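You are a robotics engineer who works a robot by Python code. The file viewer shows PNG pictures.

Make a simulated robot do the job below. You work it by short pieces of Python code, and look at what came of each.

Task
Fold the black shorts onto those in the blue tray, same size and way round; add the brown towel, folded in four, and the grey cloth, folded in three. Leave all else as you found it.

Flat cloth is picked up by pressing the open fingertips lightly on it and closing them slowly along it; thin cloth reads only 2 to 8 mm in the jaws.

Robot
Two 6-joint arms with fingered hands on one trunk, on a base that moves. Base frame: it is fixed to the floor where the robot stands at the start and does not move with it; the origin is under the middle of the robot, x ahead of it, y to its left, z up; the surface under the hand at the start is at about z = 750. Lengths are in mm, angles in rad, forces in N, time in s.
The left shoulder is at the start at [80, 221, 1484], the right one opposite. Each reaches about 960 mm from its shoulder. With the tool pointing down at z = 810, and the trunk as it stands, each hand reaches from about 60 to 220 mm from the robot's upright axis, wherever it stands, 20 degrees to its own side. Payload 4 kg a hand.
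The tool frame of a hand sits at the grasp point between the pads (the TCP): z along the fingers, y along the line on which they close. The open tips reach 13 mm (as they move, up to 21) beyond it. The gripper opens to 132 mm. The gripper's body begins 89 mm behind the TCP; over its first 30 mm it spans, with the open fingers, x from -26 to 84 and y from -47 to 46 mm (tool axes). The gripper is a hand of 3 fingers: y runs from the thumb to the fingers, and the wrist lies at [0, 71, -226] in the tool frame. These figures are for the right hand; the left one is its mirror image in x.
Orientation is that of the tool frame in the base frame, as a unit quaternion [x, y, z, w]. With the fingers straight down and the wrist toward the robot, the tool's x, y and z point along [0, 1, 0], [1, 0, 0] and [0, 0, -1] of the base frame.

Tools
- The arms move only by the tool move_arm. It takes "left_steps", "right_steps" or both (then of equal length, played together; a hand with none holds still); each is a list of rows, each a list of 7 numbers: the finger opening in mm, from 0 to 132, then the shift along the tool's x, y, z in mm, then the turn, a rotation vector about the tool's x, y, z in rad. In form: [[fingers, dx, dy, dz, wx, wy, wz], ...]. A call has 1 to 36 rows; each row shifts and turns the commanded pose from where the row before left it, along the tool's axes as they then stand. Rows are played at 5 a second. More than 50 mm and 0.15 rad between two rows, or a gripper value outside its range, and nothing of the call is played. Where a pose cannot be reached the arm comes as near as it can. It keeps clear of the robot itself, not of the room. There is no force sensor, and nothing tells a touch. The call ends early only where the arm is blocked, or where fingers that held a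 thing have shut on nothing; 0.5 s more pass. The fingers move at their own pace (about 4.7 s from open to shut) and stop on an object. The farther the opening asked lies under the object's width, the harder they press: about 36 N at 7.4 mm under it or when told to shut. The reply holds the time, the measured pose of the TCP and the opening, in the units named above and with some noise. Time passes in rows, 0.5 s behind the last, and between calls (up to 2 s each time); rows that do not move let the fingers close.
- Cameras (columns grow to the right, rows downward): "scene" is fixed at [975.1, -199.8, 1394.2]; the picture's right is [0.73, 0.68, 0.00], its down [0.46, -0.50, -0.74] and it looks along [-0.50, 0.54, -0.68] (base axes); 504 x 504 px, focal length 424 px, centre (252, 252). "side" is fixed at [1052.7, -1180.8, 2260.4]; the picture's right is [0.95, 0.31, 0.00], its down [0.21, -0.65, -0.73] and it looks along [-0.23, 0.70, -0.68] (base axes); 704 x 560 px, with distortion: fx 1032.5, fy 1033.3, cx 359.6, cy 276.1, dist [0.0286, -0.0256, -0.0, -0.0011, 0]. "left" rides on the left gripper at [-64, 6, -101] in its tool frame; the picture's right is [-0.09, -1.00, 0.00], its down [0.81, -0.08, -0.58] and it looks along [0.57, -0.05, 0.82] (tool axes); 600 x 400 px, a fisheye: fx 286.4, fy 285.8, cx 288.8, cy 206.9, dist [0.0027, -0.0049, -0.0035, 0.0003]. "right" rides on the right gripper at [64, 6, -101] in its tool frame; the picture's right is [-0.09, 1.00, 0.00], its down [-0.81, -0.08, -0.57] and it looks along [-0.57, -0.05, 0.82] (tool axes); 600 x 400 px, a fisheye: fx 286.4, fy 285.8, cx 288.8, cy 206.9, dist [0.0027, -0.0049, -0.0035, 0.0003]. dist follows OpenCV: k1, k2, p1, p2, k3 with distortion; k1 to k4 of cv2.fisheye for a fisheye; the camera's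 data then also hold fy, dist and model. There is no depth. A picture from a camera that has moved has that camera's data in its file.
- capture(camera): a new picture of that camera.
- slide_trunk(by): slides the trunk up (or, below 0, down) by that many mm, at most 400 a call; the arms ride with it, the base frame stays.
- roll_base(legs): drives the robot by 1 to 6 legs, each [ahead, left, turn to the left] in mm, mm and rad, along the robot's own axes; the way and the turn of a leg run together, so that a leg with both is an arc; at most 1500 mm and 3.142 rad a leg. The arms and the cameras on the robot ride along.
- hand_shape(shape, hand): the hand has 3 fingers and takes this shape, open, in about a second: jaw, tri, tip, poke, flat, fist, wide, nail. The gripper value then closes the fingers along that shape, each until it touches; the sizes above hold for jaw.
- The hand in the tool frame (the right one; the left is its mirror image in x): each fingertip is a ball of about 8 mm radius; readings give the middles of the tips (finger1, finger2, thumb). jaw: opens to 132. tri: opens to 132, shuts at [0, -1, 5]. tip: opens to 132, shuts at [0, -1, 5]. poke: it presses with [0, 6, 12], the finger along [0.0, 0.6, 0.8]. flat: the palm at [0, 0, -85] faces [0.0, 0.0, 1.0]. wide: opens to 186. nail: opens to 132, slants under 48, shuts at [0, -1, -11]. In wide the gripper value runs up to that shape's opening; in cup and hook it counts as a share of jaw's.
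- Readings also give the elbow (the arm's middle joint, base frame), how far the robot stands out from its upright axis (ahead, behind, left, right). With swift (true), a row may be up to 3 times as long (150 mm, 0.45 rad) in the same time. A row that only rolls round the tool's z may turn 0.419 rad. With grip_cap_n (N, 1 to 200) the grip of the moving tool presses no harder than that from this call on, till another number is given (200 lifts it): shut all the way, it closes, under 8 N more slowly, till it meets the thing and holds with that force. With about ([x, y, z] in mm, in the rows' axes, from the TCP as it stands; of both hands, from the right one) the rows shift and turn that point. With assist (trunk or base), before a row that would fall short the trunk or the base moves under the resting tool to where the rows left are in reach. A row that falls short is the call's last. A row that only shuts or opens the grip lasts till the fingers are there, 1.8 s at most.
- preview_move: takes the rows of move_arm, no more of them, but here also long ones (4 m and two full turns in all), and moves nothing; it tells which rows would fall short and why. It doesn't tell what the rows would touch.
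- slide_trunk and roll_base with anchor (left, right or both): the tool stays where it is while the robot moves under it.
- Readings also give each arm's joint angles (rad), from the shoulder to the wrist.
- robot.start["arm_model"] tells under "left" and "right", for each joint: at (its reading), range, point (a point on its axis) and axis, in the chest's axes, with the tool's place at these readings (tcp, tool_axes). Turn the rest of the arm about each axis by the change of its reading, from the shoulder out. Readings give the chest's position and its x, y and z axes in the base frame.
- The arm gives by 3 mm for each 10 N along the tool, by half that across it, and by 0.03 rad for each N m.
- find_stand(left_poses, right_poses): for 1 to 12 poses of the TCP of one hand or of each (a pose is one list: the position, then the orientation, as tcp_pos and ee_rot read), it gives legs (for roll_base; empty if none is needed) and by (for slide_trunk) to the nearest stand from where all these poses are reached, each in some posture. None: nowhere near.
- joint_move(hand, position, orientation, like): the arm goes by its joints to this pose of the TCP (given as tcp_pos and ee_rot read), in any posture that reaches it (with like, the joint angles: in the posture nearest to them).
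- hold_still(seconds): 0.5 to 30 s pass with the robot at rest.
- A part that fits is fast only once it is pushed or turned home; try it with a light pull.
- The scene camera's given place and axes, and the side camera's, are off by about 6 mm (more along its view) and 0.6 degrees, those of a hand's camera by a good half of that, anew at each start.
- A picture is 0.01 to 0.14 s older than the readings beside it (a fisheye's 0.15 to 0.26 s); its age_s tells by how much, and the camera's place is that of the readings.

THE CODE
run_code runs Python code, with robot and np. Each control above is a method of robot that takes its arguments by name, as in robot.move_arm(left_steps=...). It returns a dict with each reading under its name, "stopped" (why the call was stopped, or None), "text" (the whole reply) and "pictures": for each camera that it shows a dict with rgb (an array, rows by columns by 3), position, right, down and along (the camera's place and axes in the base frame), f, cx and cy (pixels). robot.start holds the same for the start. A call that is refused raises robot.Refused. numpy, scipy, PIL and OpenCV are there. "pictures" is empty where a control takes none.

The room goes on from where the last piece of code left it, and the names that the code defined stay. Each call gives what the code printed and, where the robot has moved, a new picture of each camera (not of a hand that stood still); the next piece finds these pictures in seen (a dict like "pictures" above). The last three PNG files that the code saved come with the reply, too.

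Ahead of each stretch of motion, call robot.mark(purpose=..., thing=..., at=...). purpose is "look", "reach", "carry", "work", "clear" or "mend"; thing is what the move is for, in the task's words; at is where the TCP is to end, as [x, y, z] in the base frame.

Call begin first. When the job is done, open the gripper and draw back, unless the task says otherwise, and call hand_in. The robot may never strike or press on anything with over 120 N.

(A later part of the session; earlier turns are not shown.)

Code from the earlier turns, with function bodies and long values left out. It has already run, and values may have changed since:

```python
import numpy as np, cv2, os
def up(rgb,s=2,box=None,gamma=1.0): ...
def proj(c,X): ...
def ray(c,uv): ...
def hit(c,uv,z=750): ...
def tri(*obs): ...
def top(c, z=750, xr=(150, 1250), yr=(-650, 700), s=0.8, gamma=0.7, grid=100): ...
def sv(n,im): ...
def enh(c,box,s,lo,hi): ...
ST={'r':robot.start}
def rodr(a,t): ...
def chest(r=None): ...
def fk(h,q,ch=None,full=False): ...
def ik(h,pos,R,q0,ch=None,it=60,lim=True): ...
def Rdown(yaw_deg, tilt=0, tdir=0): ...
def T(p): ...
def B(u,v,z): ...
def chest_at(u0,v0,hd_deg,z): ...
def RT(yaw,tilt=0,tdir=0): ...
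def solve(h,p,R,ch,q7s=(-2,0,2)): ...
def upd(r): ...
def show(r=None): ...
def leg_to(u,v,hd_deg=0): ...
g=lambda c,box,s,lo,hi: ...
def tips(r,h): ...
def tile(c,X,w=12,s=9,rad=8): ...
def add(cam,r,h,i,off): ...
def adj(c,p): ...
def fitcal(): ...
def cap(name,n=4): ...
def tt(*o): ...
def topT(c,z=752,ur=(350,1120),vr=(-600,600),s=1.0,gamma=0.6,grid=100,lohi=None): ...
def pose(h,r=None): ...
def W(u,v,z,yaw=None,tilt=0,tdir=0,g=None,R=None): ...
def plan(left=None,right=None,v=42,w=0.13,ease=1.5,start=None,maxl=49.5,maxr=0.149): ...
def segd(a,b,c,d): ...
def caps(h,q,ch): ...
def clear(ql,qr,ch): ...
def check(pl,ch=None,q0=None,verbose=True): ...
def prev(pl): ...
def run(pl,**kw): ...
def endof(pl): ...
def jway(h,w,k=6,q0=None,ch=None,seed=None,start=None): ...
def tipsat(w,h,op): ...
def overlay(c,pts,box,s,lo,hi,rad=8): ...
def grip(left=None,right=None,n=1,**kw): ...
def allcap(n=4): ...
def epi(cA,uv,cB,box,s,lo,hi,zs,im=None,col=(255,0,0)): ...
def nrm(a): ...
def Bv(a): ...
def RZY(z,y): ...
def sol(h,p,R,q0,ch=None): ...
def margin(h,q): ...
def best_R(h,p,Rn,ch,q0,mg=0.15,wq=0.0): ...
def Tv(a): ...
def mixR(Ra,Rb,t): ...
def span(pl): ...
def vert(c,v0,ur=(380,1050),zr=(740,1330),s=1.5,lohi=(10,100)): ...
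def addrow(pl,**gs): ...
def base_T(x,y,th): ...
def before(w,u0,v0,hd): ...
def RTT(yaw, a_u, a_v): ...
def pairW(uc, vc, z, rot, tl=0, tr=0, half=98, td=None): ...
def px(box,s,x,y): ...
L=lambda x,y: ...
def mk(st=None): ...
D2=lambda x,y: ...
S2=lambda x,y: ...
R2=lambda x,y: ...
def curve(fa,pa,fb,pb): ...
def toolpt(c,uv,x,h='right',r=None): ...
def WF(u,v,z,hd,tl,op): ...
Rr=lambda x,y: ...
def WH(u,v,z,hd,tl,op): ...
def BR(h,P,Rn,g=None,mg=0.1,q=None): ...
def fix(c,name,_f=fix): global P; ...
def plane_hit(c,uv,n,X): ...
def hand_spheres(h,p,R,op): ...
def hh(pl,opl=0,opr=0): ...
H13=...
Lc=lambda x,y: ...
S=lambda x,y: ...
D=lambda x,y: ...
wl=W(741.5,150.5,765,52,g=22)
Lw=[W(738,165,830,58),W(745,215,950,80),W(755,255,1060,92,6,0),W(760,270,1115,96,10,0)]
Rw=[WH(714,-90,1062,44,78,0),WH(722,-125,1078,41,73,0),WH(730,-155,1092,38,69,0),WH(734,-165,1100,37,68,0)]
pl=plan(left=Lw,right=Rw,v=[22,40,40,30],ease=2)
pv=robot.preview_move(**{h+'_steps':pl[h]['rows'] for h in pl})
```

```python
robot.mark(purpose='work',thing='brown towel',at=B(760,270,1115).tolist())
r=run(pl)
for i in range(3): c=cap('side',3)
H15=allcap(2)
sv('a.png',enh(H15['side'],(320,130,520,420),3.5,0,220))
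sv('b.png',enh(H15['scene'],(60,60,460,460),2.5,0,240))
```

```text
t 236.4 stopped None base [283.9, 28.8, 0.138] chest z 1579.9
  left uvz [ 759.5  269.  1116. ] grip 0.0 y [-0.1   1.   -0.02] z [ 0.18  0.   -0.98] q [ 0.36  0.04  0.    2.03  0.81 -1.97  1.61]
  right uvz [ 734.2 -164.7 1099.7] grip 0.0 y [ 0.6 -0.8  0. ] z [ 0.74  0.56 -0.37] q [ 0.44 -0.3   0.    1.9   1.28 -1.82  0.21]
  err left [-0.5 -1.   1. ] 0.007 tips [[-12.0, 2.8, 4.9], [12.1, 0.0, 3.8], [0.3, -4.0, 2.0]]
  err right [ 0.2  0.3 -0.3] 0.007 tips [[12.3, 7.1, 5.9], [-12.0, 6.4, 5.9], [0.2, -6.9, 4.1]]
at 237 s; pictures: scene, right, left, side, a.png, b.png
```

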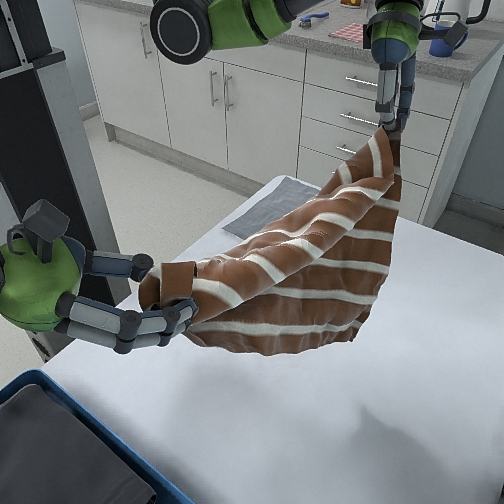

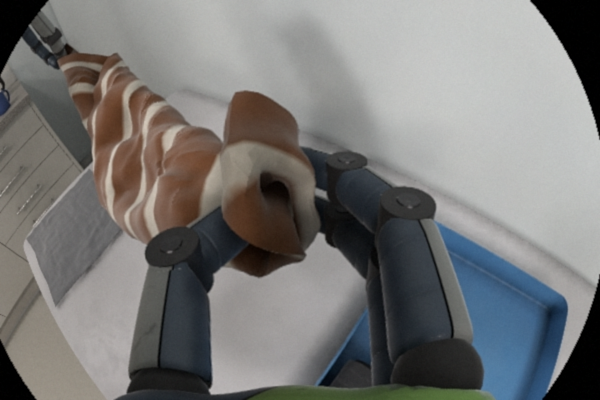

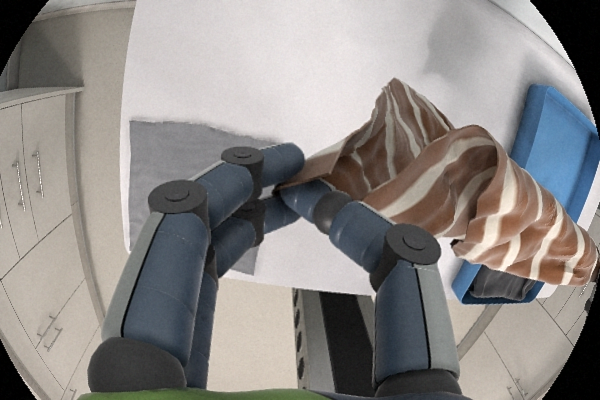

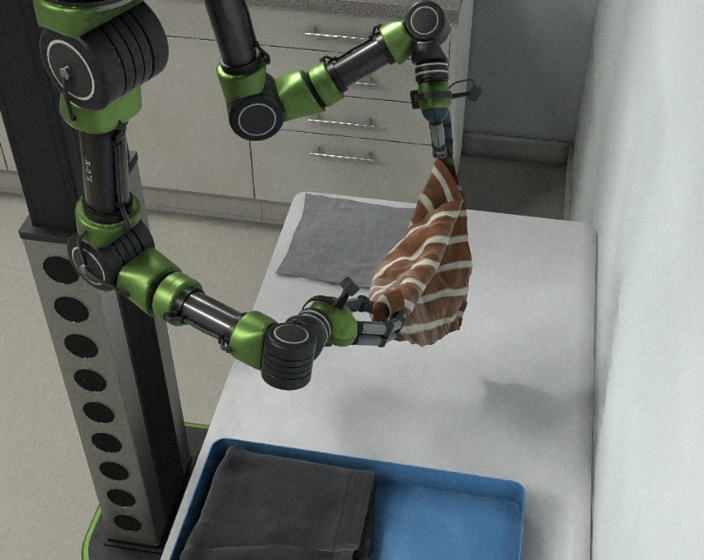

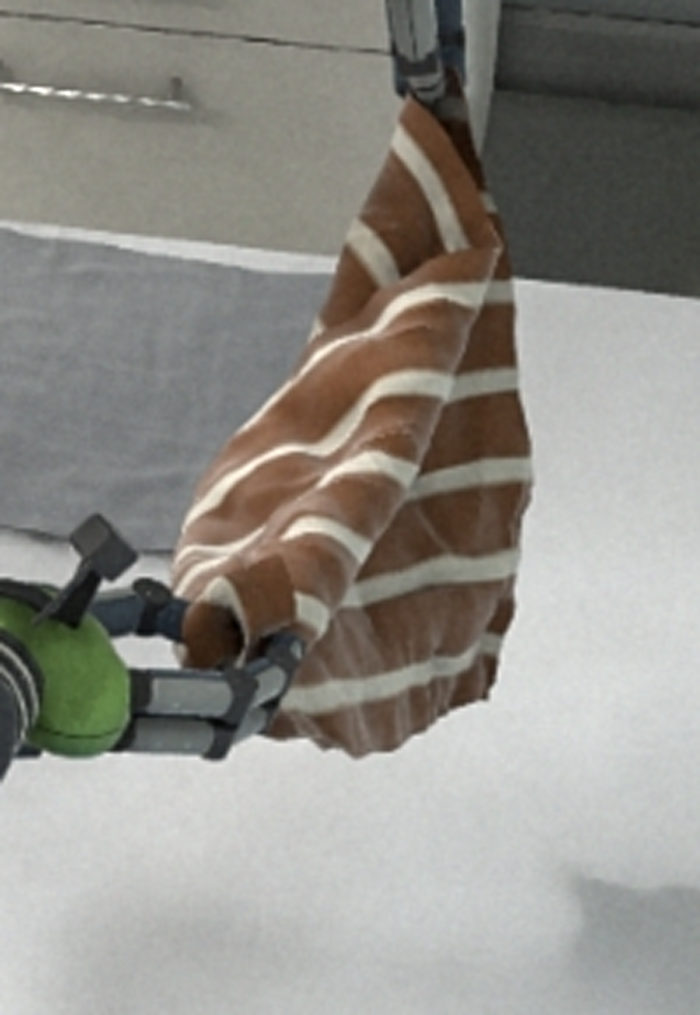

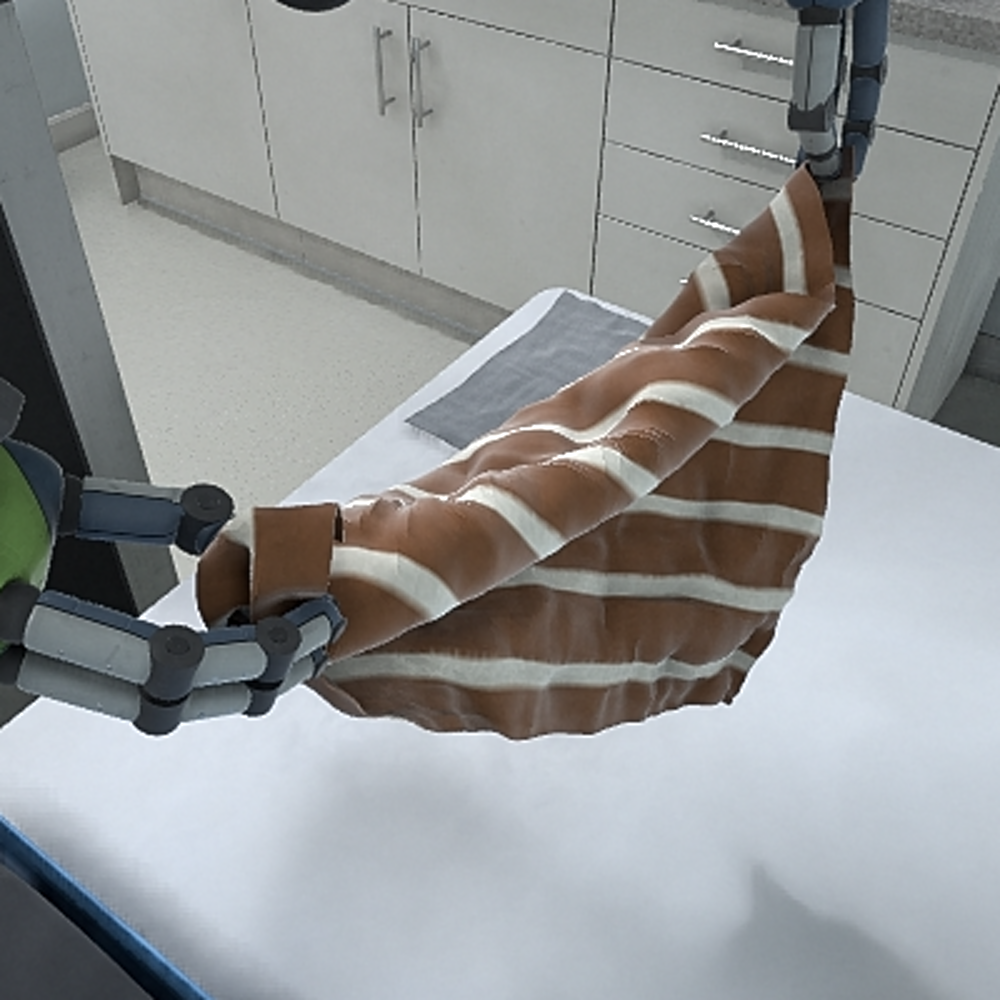

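```python
for i in range(8): c=cap('side',3)
H15=allcap(5)
sv('a.png',enh(H15['side'],(400,260,490,360),9,0,220))
sv('b.png',enh(H15['scene'],(290,260,410,370),8,0,240))
sv('c.png',np.vstack([enh(H15['left'],(290,50,530,210),4,0,220),enh(H15['right'],(60,150,300,290),4,0,170)]))
```

```text
at 237 s; pictures: a.png, b.png, c.png
```

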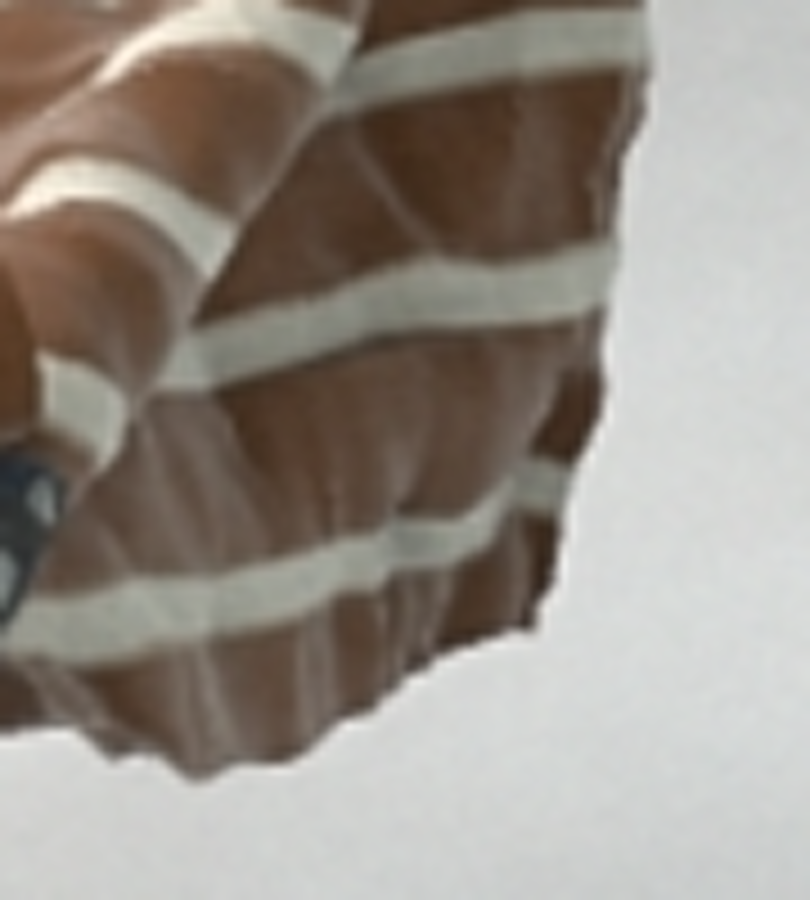

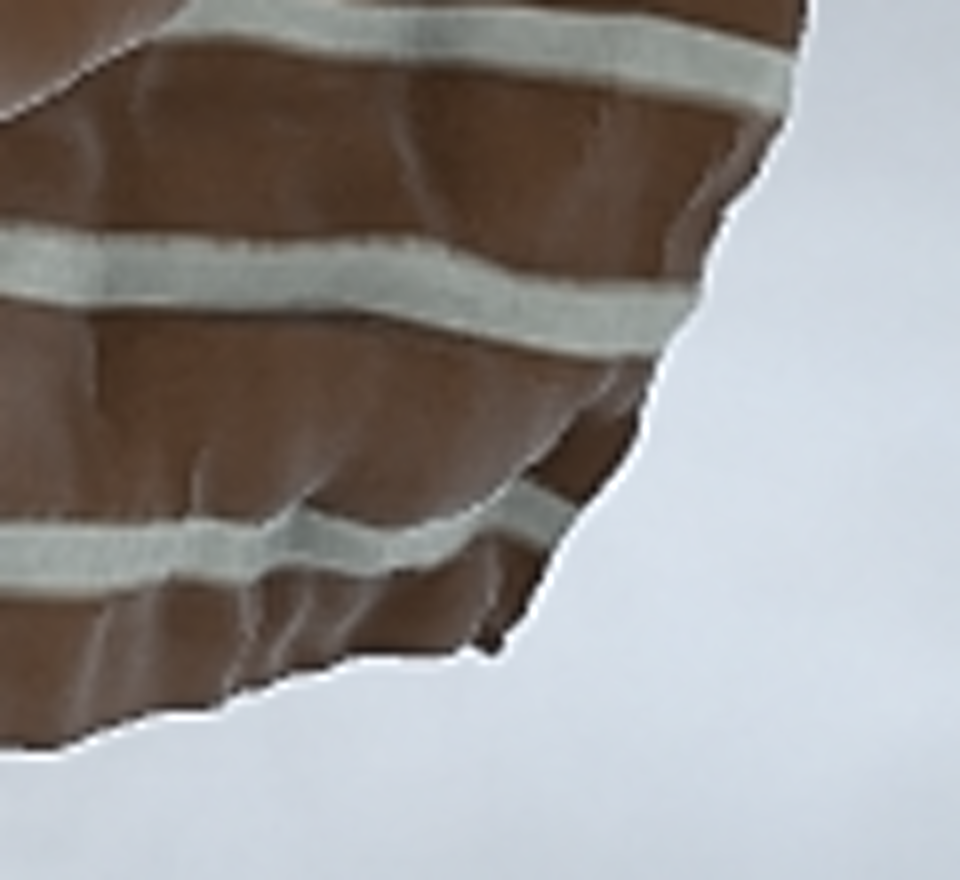

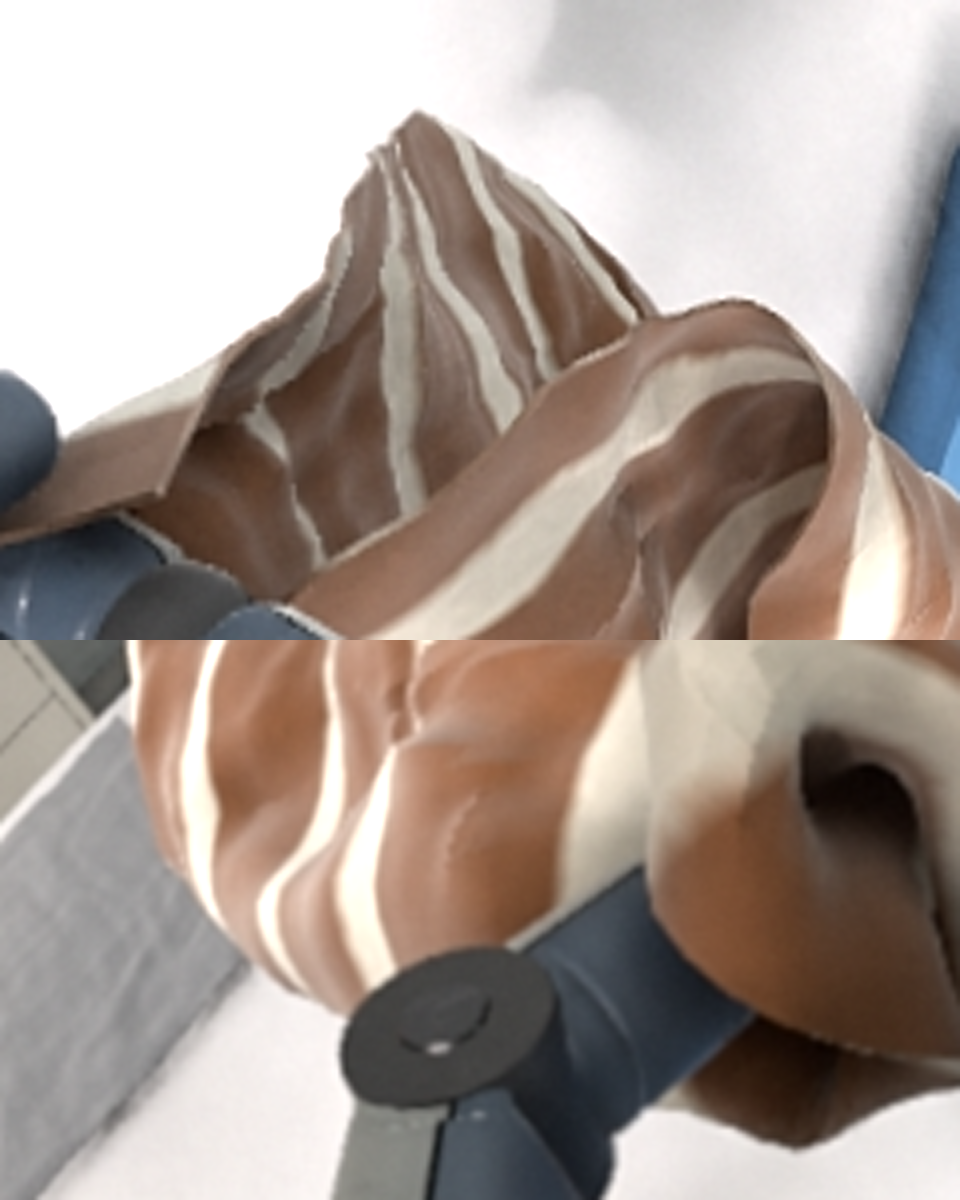

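```python
D=lambda x,y:(H15['side'],px((400,260),9,x,y)); S=lambda x,y:(H15['scene'],px((290,260),8,x,y))
print('tip',tt(D(535,630),S(497,655)))
print('s1',tt(D(568,490),S(565,530)))
print('s2',tt(D(612,275),S(682,322)))
print('s3',tt(D(647,35),S(792,90)))
print('long a',tt(D(430,665),S(345,660)))
print('long b',tt(D(300,762),S(160,715)))
print('long c',tt(D(200,780),S(45,752)))
```

```text
tip (array([828.7, 101.2, 823. ]), array([0.3, 0.3]))
s1 (array([832.5, 113.2, 854.4]), array([0.4, 0.4]))
s2 (array([836. , 147.2, 887. ]), array([0., 0.]))
s3 (array([837.6, 176.2, 930. ]), array([0.5, 0.5]))
long a (array([808.5,  69. , 841.7]), array([0.1, 0.1]))
long b (array([784.8,  37.9, 839.8]), array([0.1, 0.1]))
long c (array([769.3,  16. , 848.8]), array([5., 5.]))
at 237 s; pictures: none, as the robot has not moved
```

```python
Lw=[W(752,262,1068,95,8,0),W(715,250,1025,93,4,0),W(665,236,975,90),W(615,222,925,88)]
Rw=[W(728,-170,1052,-58,60,34),W(693,-178,1008,-66,48,30),W(650,-182,952,-76,34,25),W(612,-170,885,-88,20,20)]
pl=plan(left=Lw,right=Rw,v=[26,30,30,28],ease=2.5)
check(pl); span(pl)
pv=robot.preview_move(**{h+'_steps':pl[h]['rows'] for h in pl}); print(pv['text'][:200])
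if 'every row is in reach' in pv['text']:
    robot.mark(purpose='work',thing='brown towel',at=Lw[-1][0].tolist())
    r=run(pl)
    H16=allcap(3)
    sv('a.png',enh(H16['side'],(280,220,500,440),4.5,0,220))
    sv('b.png',enh(H16['scene'],(60,180,400,460),3,0,240))
```

```text
left rows 12 bad [] 
   qmin [ 0.32 -0.29  1.79  0.66 -1.97  1.25] qmax [ 0.36  0.05  2.02  0.81 -1.75  1.61] maxstep 0.05 elbow z 1204
right rows 12 bad [] 
   qmin [ 0.18 -0.46  1.73  0.9  -1.81  0.21] qmax [ 0.43 -0.29  1.89  1.28 -1.3   0.96] maxstep 0.1 elbow z 1210
arm-arm clearance 259 at 9
span [435, 435, 434, 433, 432, 430, 427, 423, 418, 410, 402, 396, 394]
right hand would fall short: row 8, 9 (row 8: the arm would meet the robot's body; short by 27.0 mm and 0.105 rad; another posture of the arm reaches the last pose; with assist the robot looks for a p
at 237 s; pictures: scene, side
```

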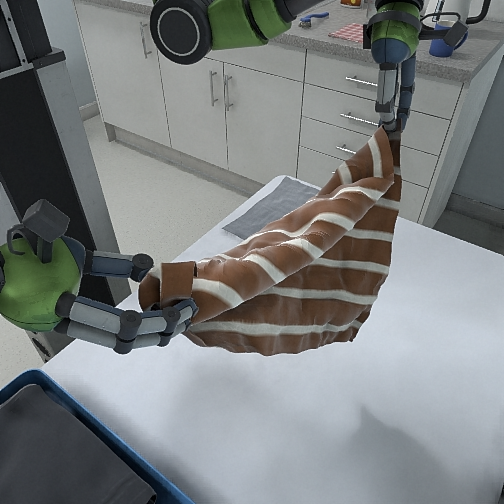

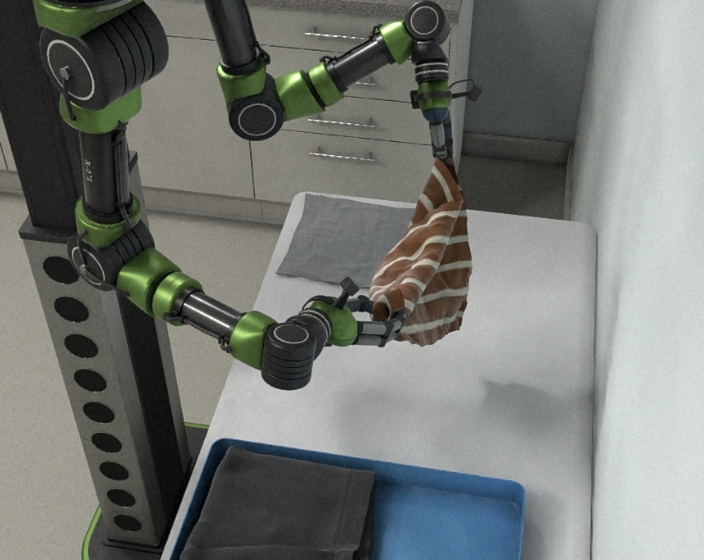

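```python
Rw=[W(730,-170,1052,-62,52,34),W(698,-178,1008,-72,36,30),W(660,-180,952,-82,20,25),W(625,-168,885,-90,10,20)]
pl=plan(left=Lw,right=Rw,v=[26,30,30,28],ease=2.5)
check(pl); span(pl)
pv=robot.preview_move(**{h+'_steps':pl[h]['rows'] for h in pl}); print(pv['text'][:200])
if 'every row is in reach' in pv['text']:
    robot.mark(purpose='work',thing='brown towel',at=Lw[-1][0].tolist())
    r=run(pl)
    H16=allcap(3)
    sv('a.png',enh(H16['side'],(280,220,500,440),4.5,0,220))
    sv('b.png',enh(H16['scene'],(60,180,400,460),3,0,240))
```

```text
left rows 13 bad [] 
   qmin [ 0.32 -0.29  1.79  0.66 -1.97  1.25] qmax [ 0.36  0.05  2.02  0.81 -1.75  1.61] maxstep 0.05 elbow z 1204
right rows 13 bad [] 
   qmin [ 0.08 -0.37  1.71  0.79 -1.81  0.21] qmax [ 0.43 -0.29  1.92  1.28 -1.34  1.25] maxstep 0.12 elbow z 1210
arm-arm clearance 273 at 13
span [435, 435, 434, 434, 433, 432, 430, 426, 422, 416, 409, 400, 394, 392]
every row is in reach
left fingertips at the last pose, as now bent (base frame): [[591.0, 306.0, 920.0], [568.0, 300.0, 921.0], [580.0, 298.0, 923.0]]
right fingertips at the last pose, as now bent (
t 240.1 stopped None base [283.9, 28.8, 0.138] chest z 1579.9
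  left uvz [614.7 221.6 924.9] grip 0.0 y [ 0.03  1.   -0.  ] z [-0.01 -0.   -1.  ] q [ 0.32 -0.3   0.    1.8   0.66 -1.75  1.26]
  right uvz [ 623.9 -169.1  885.4] grip 0.0 y [ 0.   -1.   -0.06] z [ 0.16  0.05 -0.99] q [ 0.09 -0.37  0.    1.72  0.79 -1.35  1.25]
  err left [-0.3 -0.4 -0.1] 0.007 tips [[-12.5, 2.9, 5.1], [11.9, 1.2, 4.4], [0.3, -4.0, 2.0]]
  err right [-1.1 -1.1  0.4] 0.007 tips [[12.3, 7.1, 5.9], [-12.0, 6.4, 5.9], [0.2, -6.9, 4.1]]
at 240 s; pictures: scene, right, left, side, a.png, b.png
```

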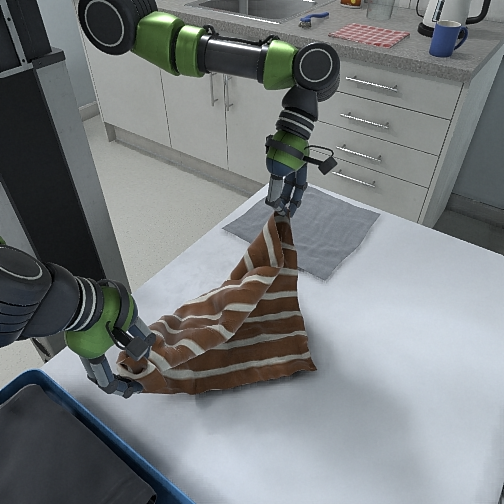

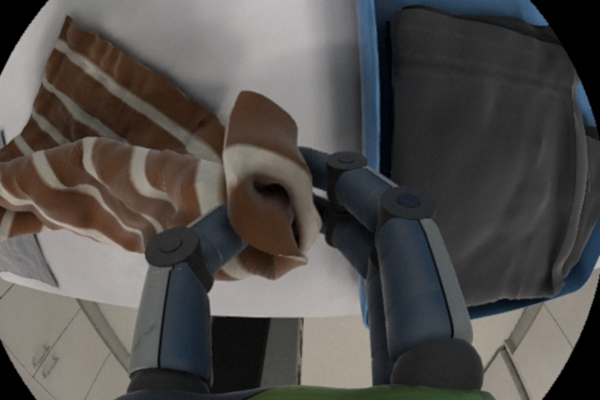

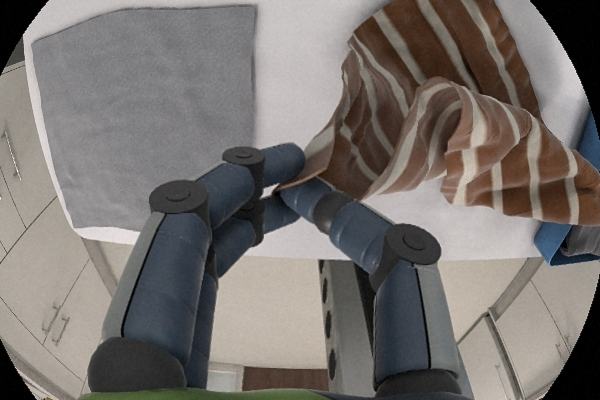

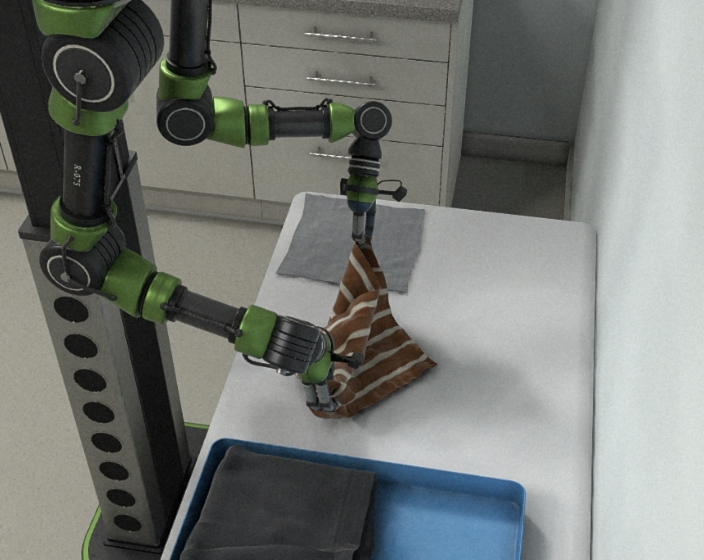

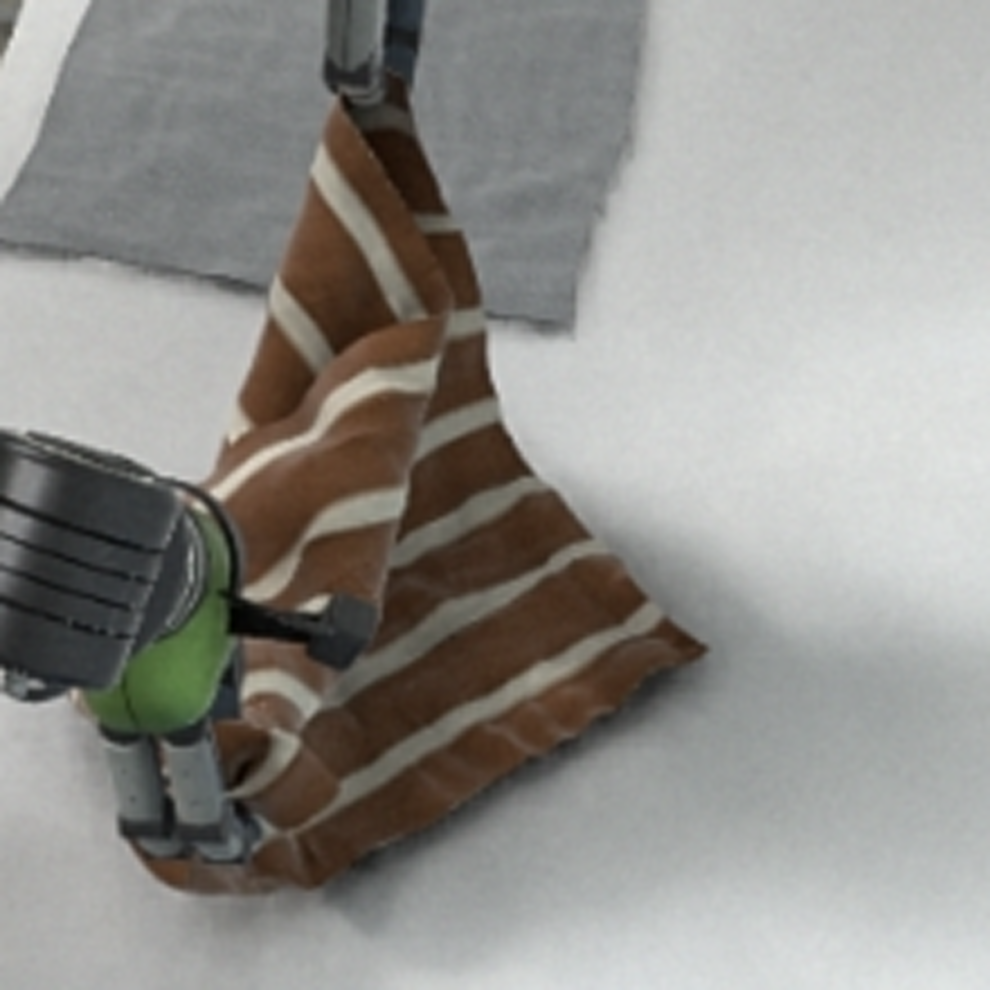

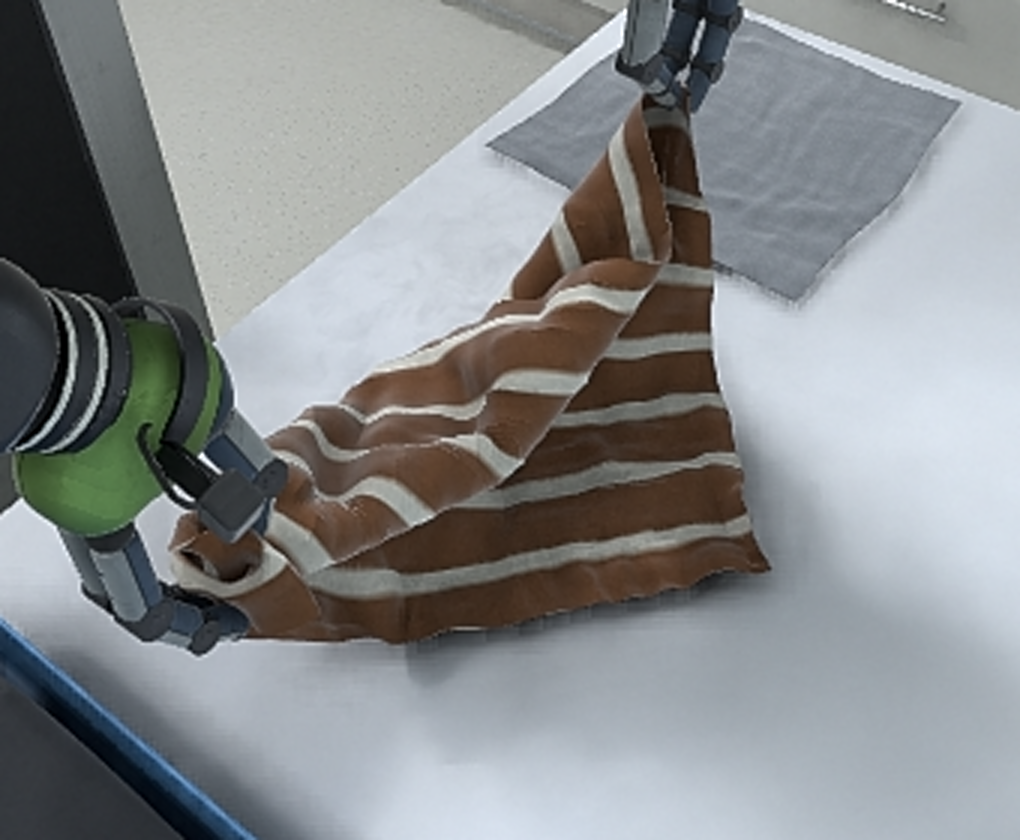

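```python
D=lambda x,y:(H16['side'],px((280,220),4.5,x,y)); S=lambda x,y:(H16['scene'],px((60,180),3,x,y))
print('C3',tt(D(708,650),S(770,570)), tt(D(655,607),S(750,522)), tt(D(608,545),S(740,460)))
pl=plan(right=[W(628,-140,825,-90,5,20,g=0)],v=25)
pl=addrow(pl,right=46)
pl2=plan(right=[W(632,-150,880,-88,4,20,g=46),W(680,-100,930,-72,0,0,g=30),W(755,20,965,-48,0,0),W(776,66,975,-40,0,0)],v=40,start={'right':(pl['right']['P'][-1],pl['right']['R'][-1])})
for k in ['rows']: pl['right'][k]=pl['right'][k]+pl2['right'][k]
pl['right']['P']=np.vstack([pl['right']['P'],pl2['right']['P'][1:]]); pl['right']['R']=np.concatenate([pl['right']['R'],pl2['right']['R'][1:]])
check(pl); print(hh(pl,0,40))
pv=robot.preview_move(right_steps=pl['right']['rows']); print(pv['text'][:200])
ch=(chest()[0]-[0,0,140],chest()[1])
print(sol('right',*W(776,66,763,-40)[:2],ST['r']['right_joint angles'],ch), sol('left',*pose('left'),ST['r']['left_joint angles'],ch))
```

```text
C3 (array([794.1,  57.1, 765. ]), array([0.5, 0.5])) (array([768.2,  80. , 762.8]), array([0.7, 0.7])) (array([742. , 114. , 763.3]), array([0.3, 0.3]))
right rows 17 bad [] 
   qmin [-0.5  -0.37  1.07  0.66 -1.77  1.24] qmax [ 0.08  0.44  1.71  0.79 -1.19  1.46] maxstep 0.13 elbow z 1203
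arm-arm clearance 128 at 17
[274, 272, 267, 263, 259, 257, 257, 259, 256, 247, 224, 204, 185, 166, 150, 135, 112, 104]
every row is in reach
right fingertips at the last pose, as now bent (base frame): [[772.0, 176.0, 969.0], [758.0, 156.0, 969.0], [754.0, 173.0, 971.0]]
[-0.49926498  0.53113685  0.          0.7040906   0.64149249 -1.54206213
  1.07628997] None
at 240 s; pictures: scene, side
```

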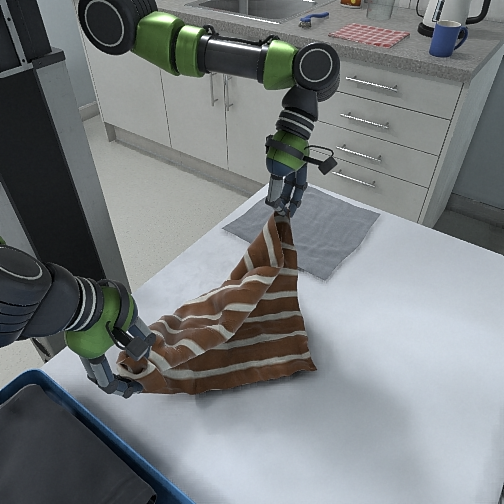

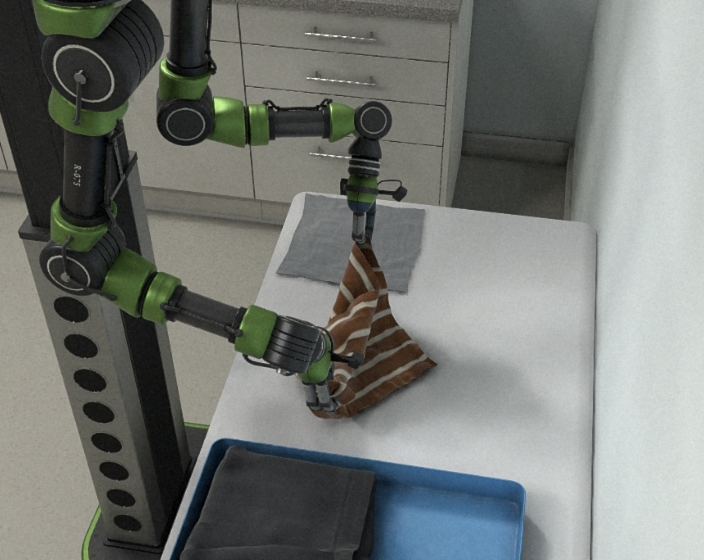

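```python
pl=plan(right=[W(628,-140,825,-90,5,20,g=0)],v=25); pl=addrow(pl,right=46)
pl2=plan(right=[W(632,-150,880,-88,4,20,g=46),W(680,-100,925,-72,0,0,g=30),W(755,10,950,-50,0,0),W(778,54,955,-42,0,0)],v=40,start={'right':(pl['right']['P'][-1],pl['right']['R'][-1])})
def join(a,b):
    return {h:dict(rows=a[h]['rows']+b[h]['rows'],P=np.vstack([a[h]['P'],b[h]['P'][1:]]),R=np.concatenate([a[h]['R'],b[h]['R'][1:]])) for h in a}
robot.mark(purpose='reach',thing='brown towel',at=B(778,54,765).tolist())
r=run(join(pl,pl2))
```

```text
t 244.6 stopped None base [283.9, 28.8, 0.138] chest z 1579.9
  left uvz [614.6 222.3 925. ] grip 0.0 y [ 0.03  1.   -0.  ] z [-0. -0. -1.] q [ 0.32 -0.3   0.    1.8   0.66 -1.75  1.26]
  right uvz [777.4  55.  955.7] grip 29.2 y [ 0.74 -0.67  0.  ] z [-0. -0. -1.] q [-0.48  0.42  0.    1.06  0.65 -1.73  1.23]
  err right [-0.6  1.   0.7] 0.005 tips [[11.1, 23.1, 5.1], [-12.2, 23.2, 4.5], [-0.7, -24.1, 3.4]]
at 245 s; pictures: scene, right, side
```

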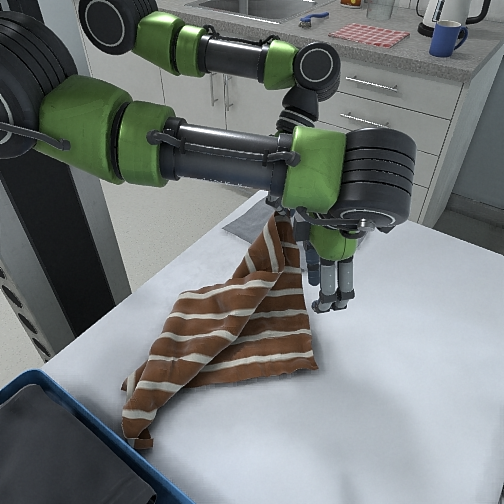

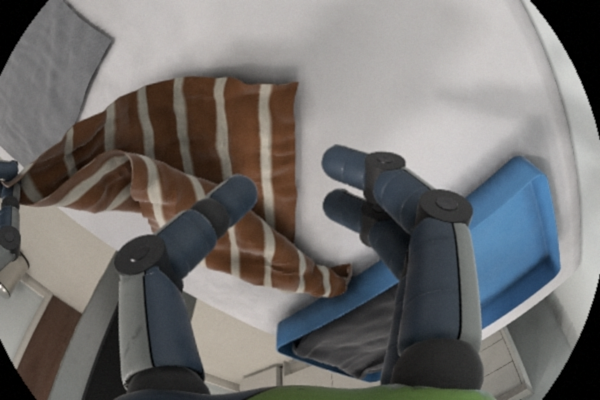

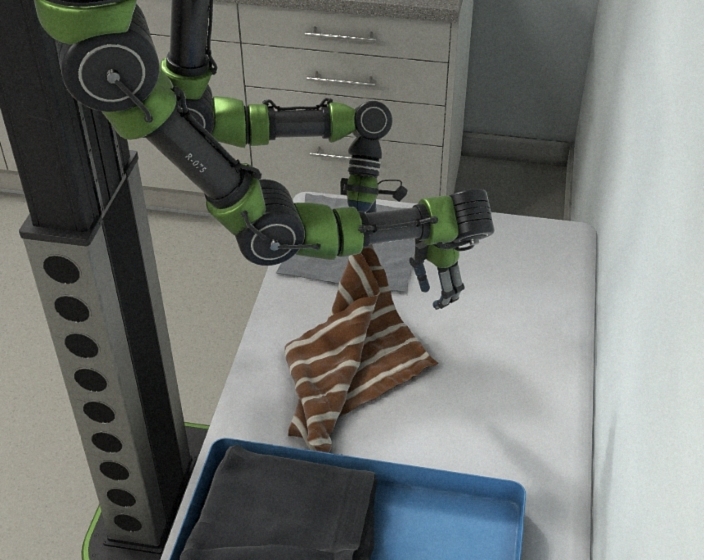

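```python
r=upd(robot.slide_trunk(by=-120)); show()
H17=allcap(5)
sv('c.png',topT(H17['right'],760,(700,860),(-30,150),5,0.9,20))
sv('b.png',enh(H17['scene'],(230,290,370,420),6,0,240))
sv('a.png',enh(H17['right'],(150,20,450,260),3.4,0,170))
```

```text
t 246.5 stopped None base [283.9, 28.8, 0.138] chest z 1459.0
  left uvz [614.9 222.3 806. ] grip 0.0 y [ 0.03  1.   -0.  ] z [-0. -0. -1.] q [ 0.32 -0.3   0.    1.81  0.66 -1.75  1.26]
  right uvz [777.9  55.3 836.1] grip 29.2 y [ 0.74 -0.67  0.  ] z [ 0. -0. -1.] q [-0.48  0.42  0.    1.07  0.65 -1.73  1.24]
at 247 s; pictures: scene, right, left, side, c.png, b.png, a.png
```

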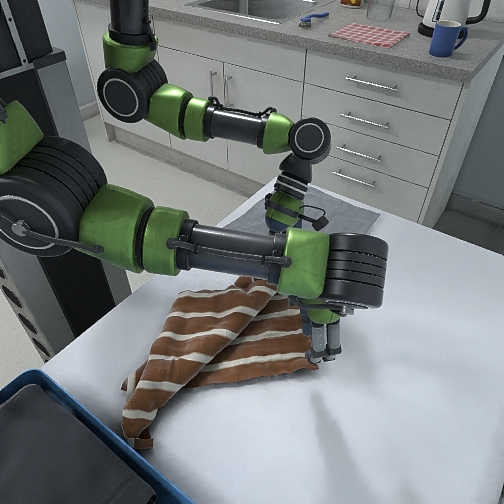

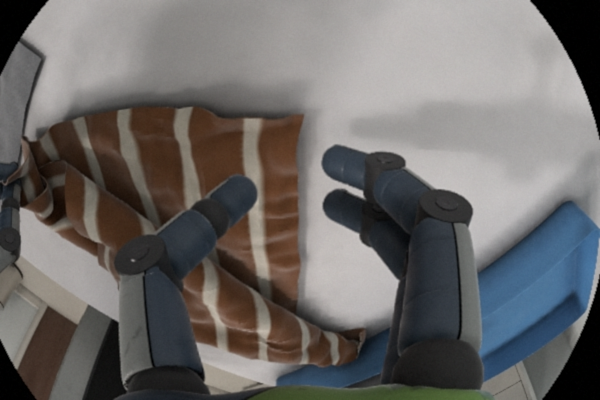

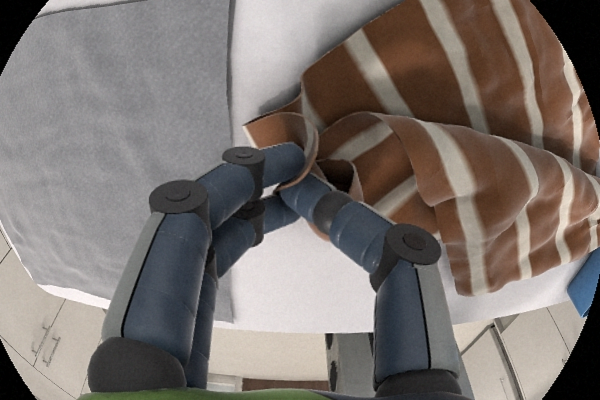

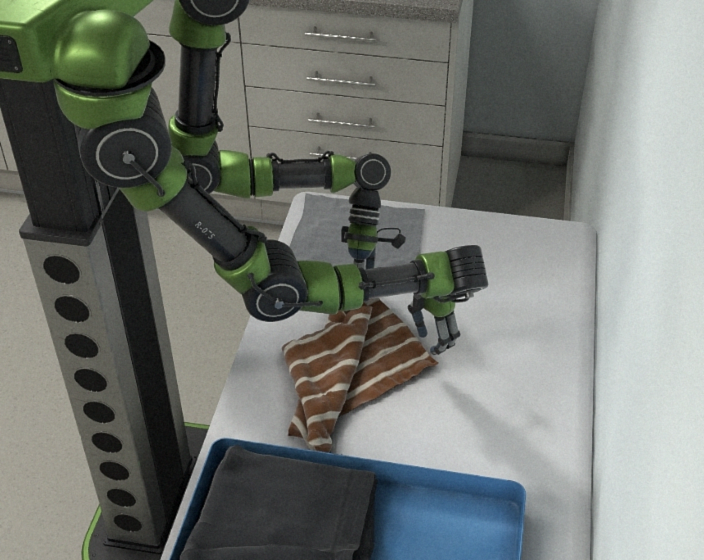

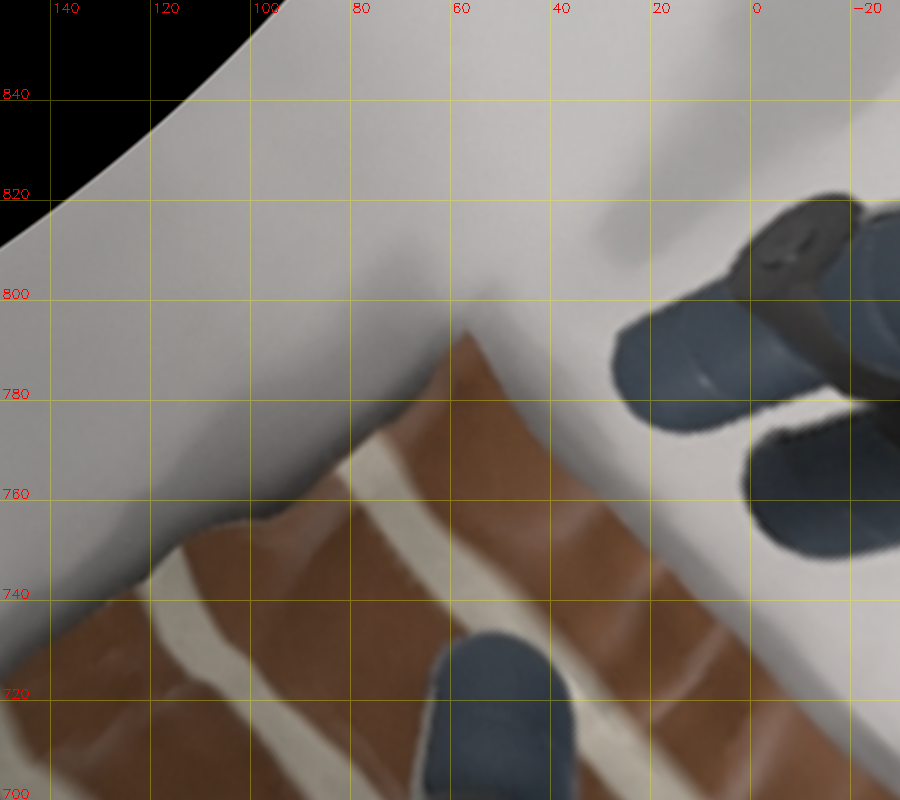

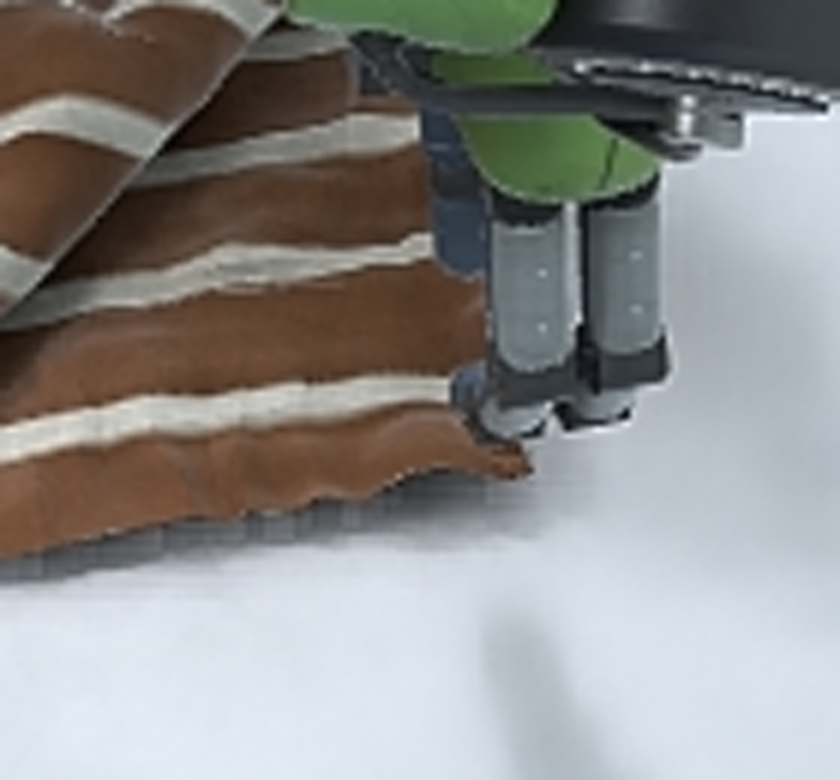

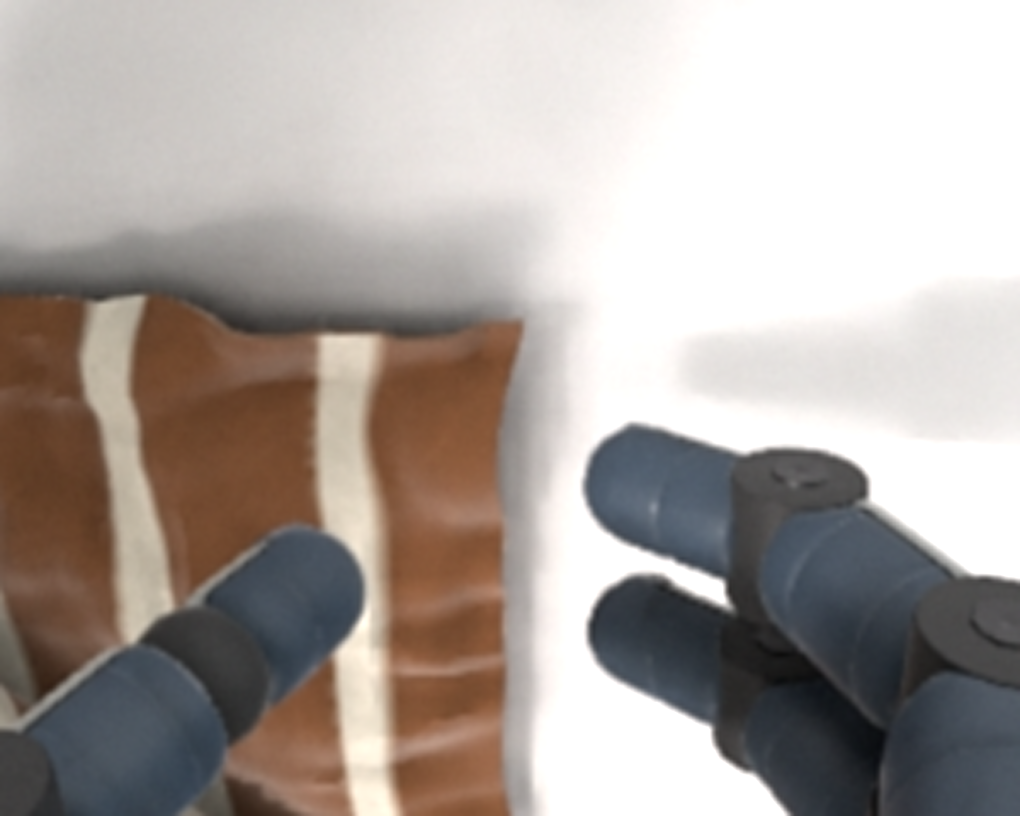

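```python
wr=W(774,46,763,-46,g=29.5)
pl=plan(right=[W(775,48,795,-45),wr],v=[25,16])
pv=robot.preview_move(right_steps=pl['right']['rows']); print(pv['text'][:200])
if 'every row is in reach' in pv['text']:
    r=run(pl)
    c=cap('right',3); sv('a.png',enh(c,(150,60,450,280),3.4,0,170))
    print(T(pose('right')[0]))
    if T(pose('right')[0])[2]>763.8:
        r=grip(right=0)
        c=cap('right',3); sv('b.png',enh(c,(150,60,450,280),3.4,0,170))
```

```text
every row is in reach
right fingertips at the last pose, as now bent (base frame): [[786.0, 144.0, 757.0], [771.0, 125.0, 757.0], [741.0, 164.0, 758.0]]
t 248.1 stopped None base [283.9, 28.8, 0.138] chest z 1459.5
  left uvz [614.1 222.  805.2] grip 0.0 y [ 0.03  1.   -0.  ] z [-0. -0. -1.] q [ 0.32 -0.3   0.    1.81  0.66 -1.75  1.26]
  right uvz [773.9  46.9 764.9] grip 29.8 y [ 0.7  -0.72 -0.01] z [-0.    0.01 -1.  ] q [-0.46  0.47  0.    0.76  0.67 -1.5   1.11]
  err right [-0.1  0.9  1.9] 0.009 tips [[11.1, 23.1, 5.1], [-12.2, 23.2, 4.5], [-0.7, -24.1, 3.4]]
[773.9  46.9 764.9]
t 250.4 stopped None base [283.9, 28.8, 0.138] chest z 1459.3
  left uvz [614.8 222.  805. ] grip 0.0 y [ 0.03  1.   -0.  ] z [-0. -0. -1.] q [ 0.32 -0.3   0.    1.81  0.66 -1.75  1.26]
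  right uvz [774.6  46.9 763.8] grip 0.0 y [ 0.7  -0.72 -0.01] z [-0.    0.01 -1.  ] q [-0.46  0.47  0.    0.75  0.66 -1.5   1.11]
  tips [[[12.3, 1.0, 4.6], [-11.6, 2.7, 4.1], [0.2, -3.8, 2.0]]]
at 251 s; pictures: scene, right, side, a.png, b.png
```

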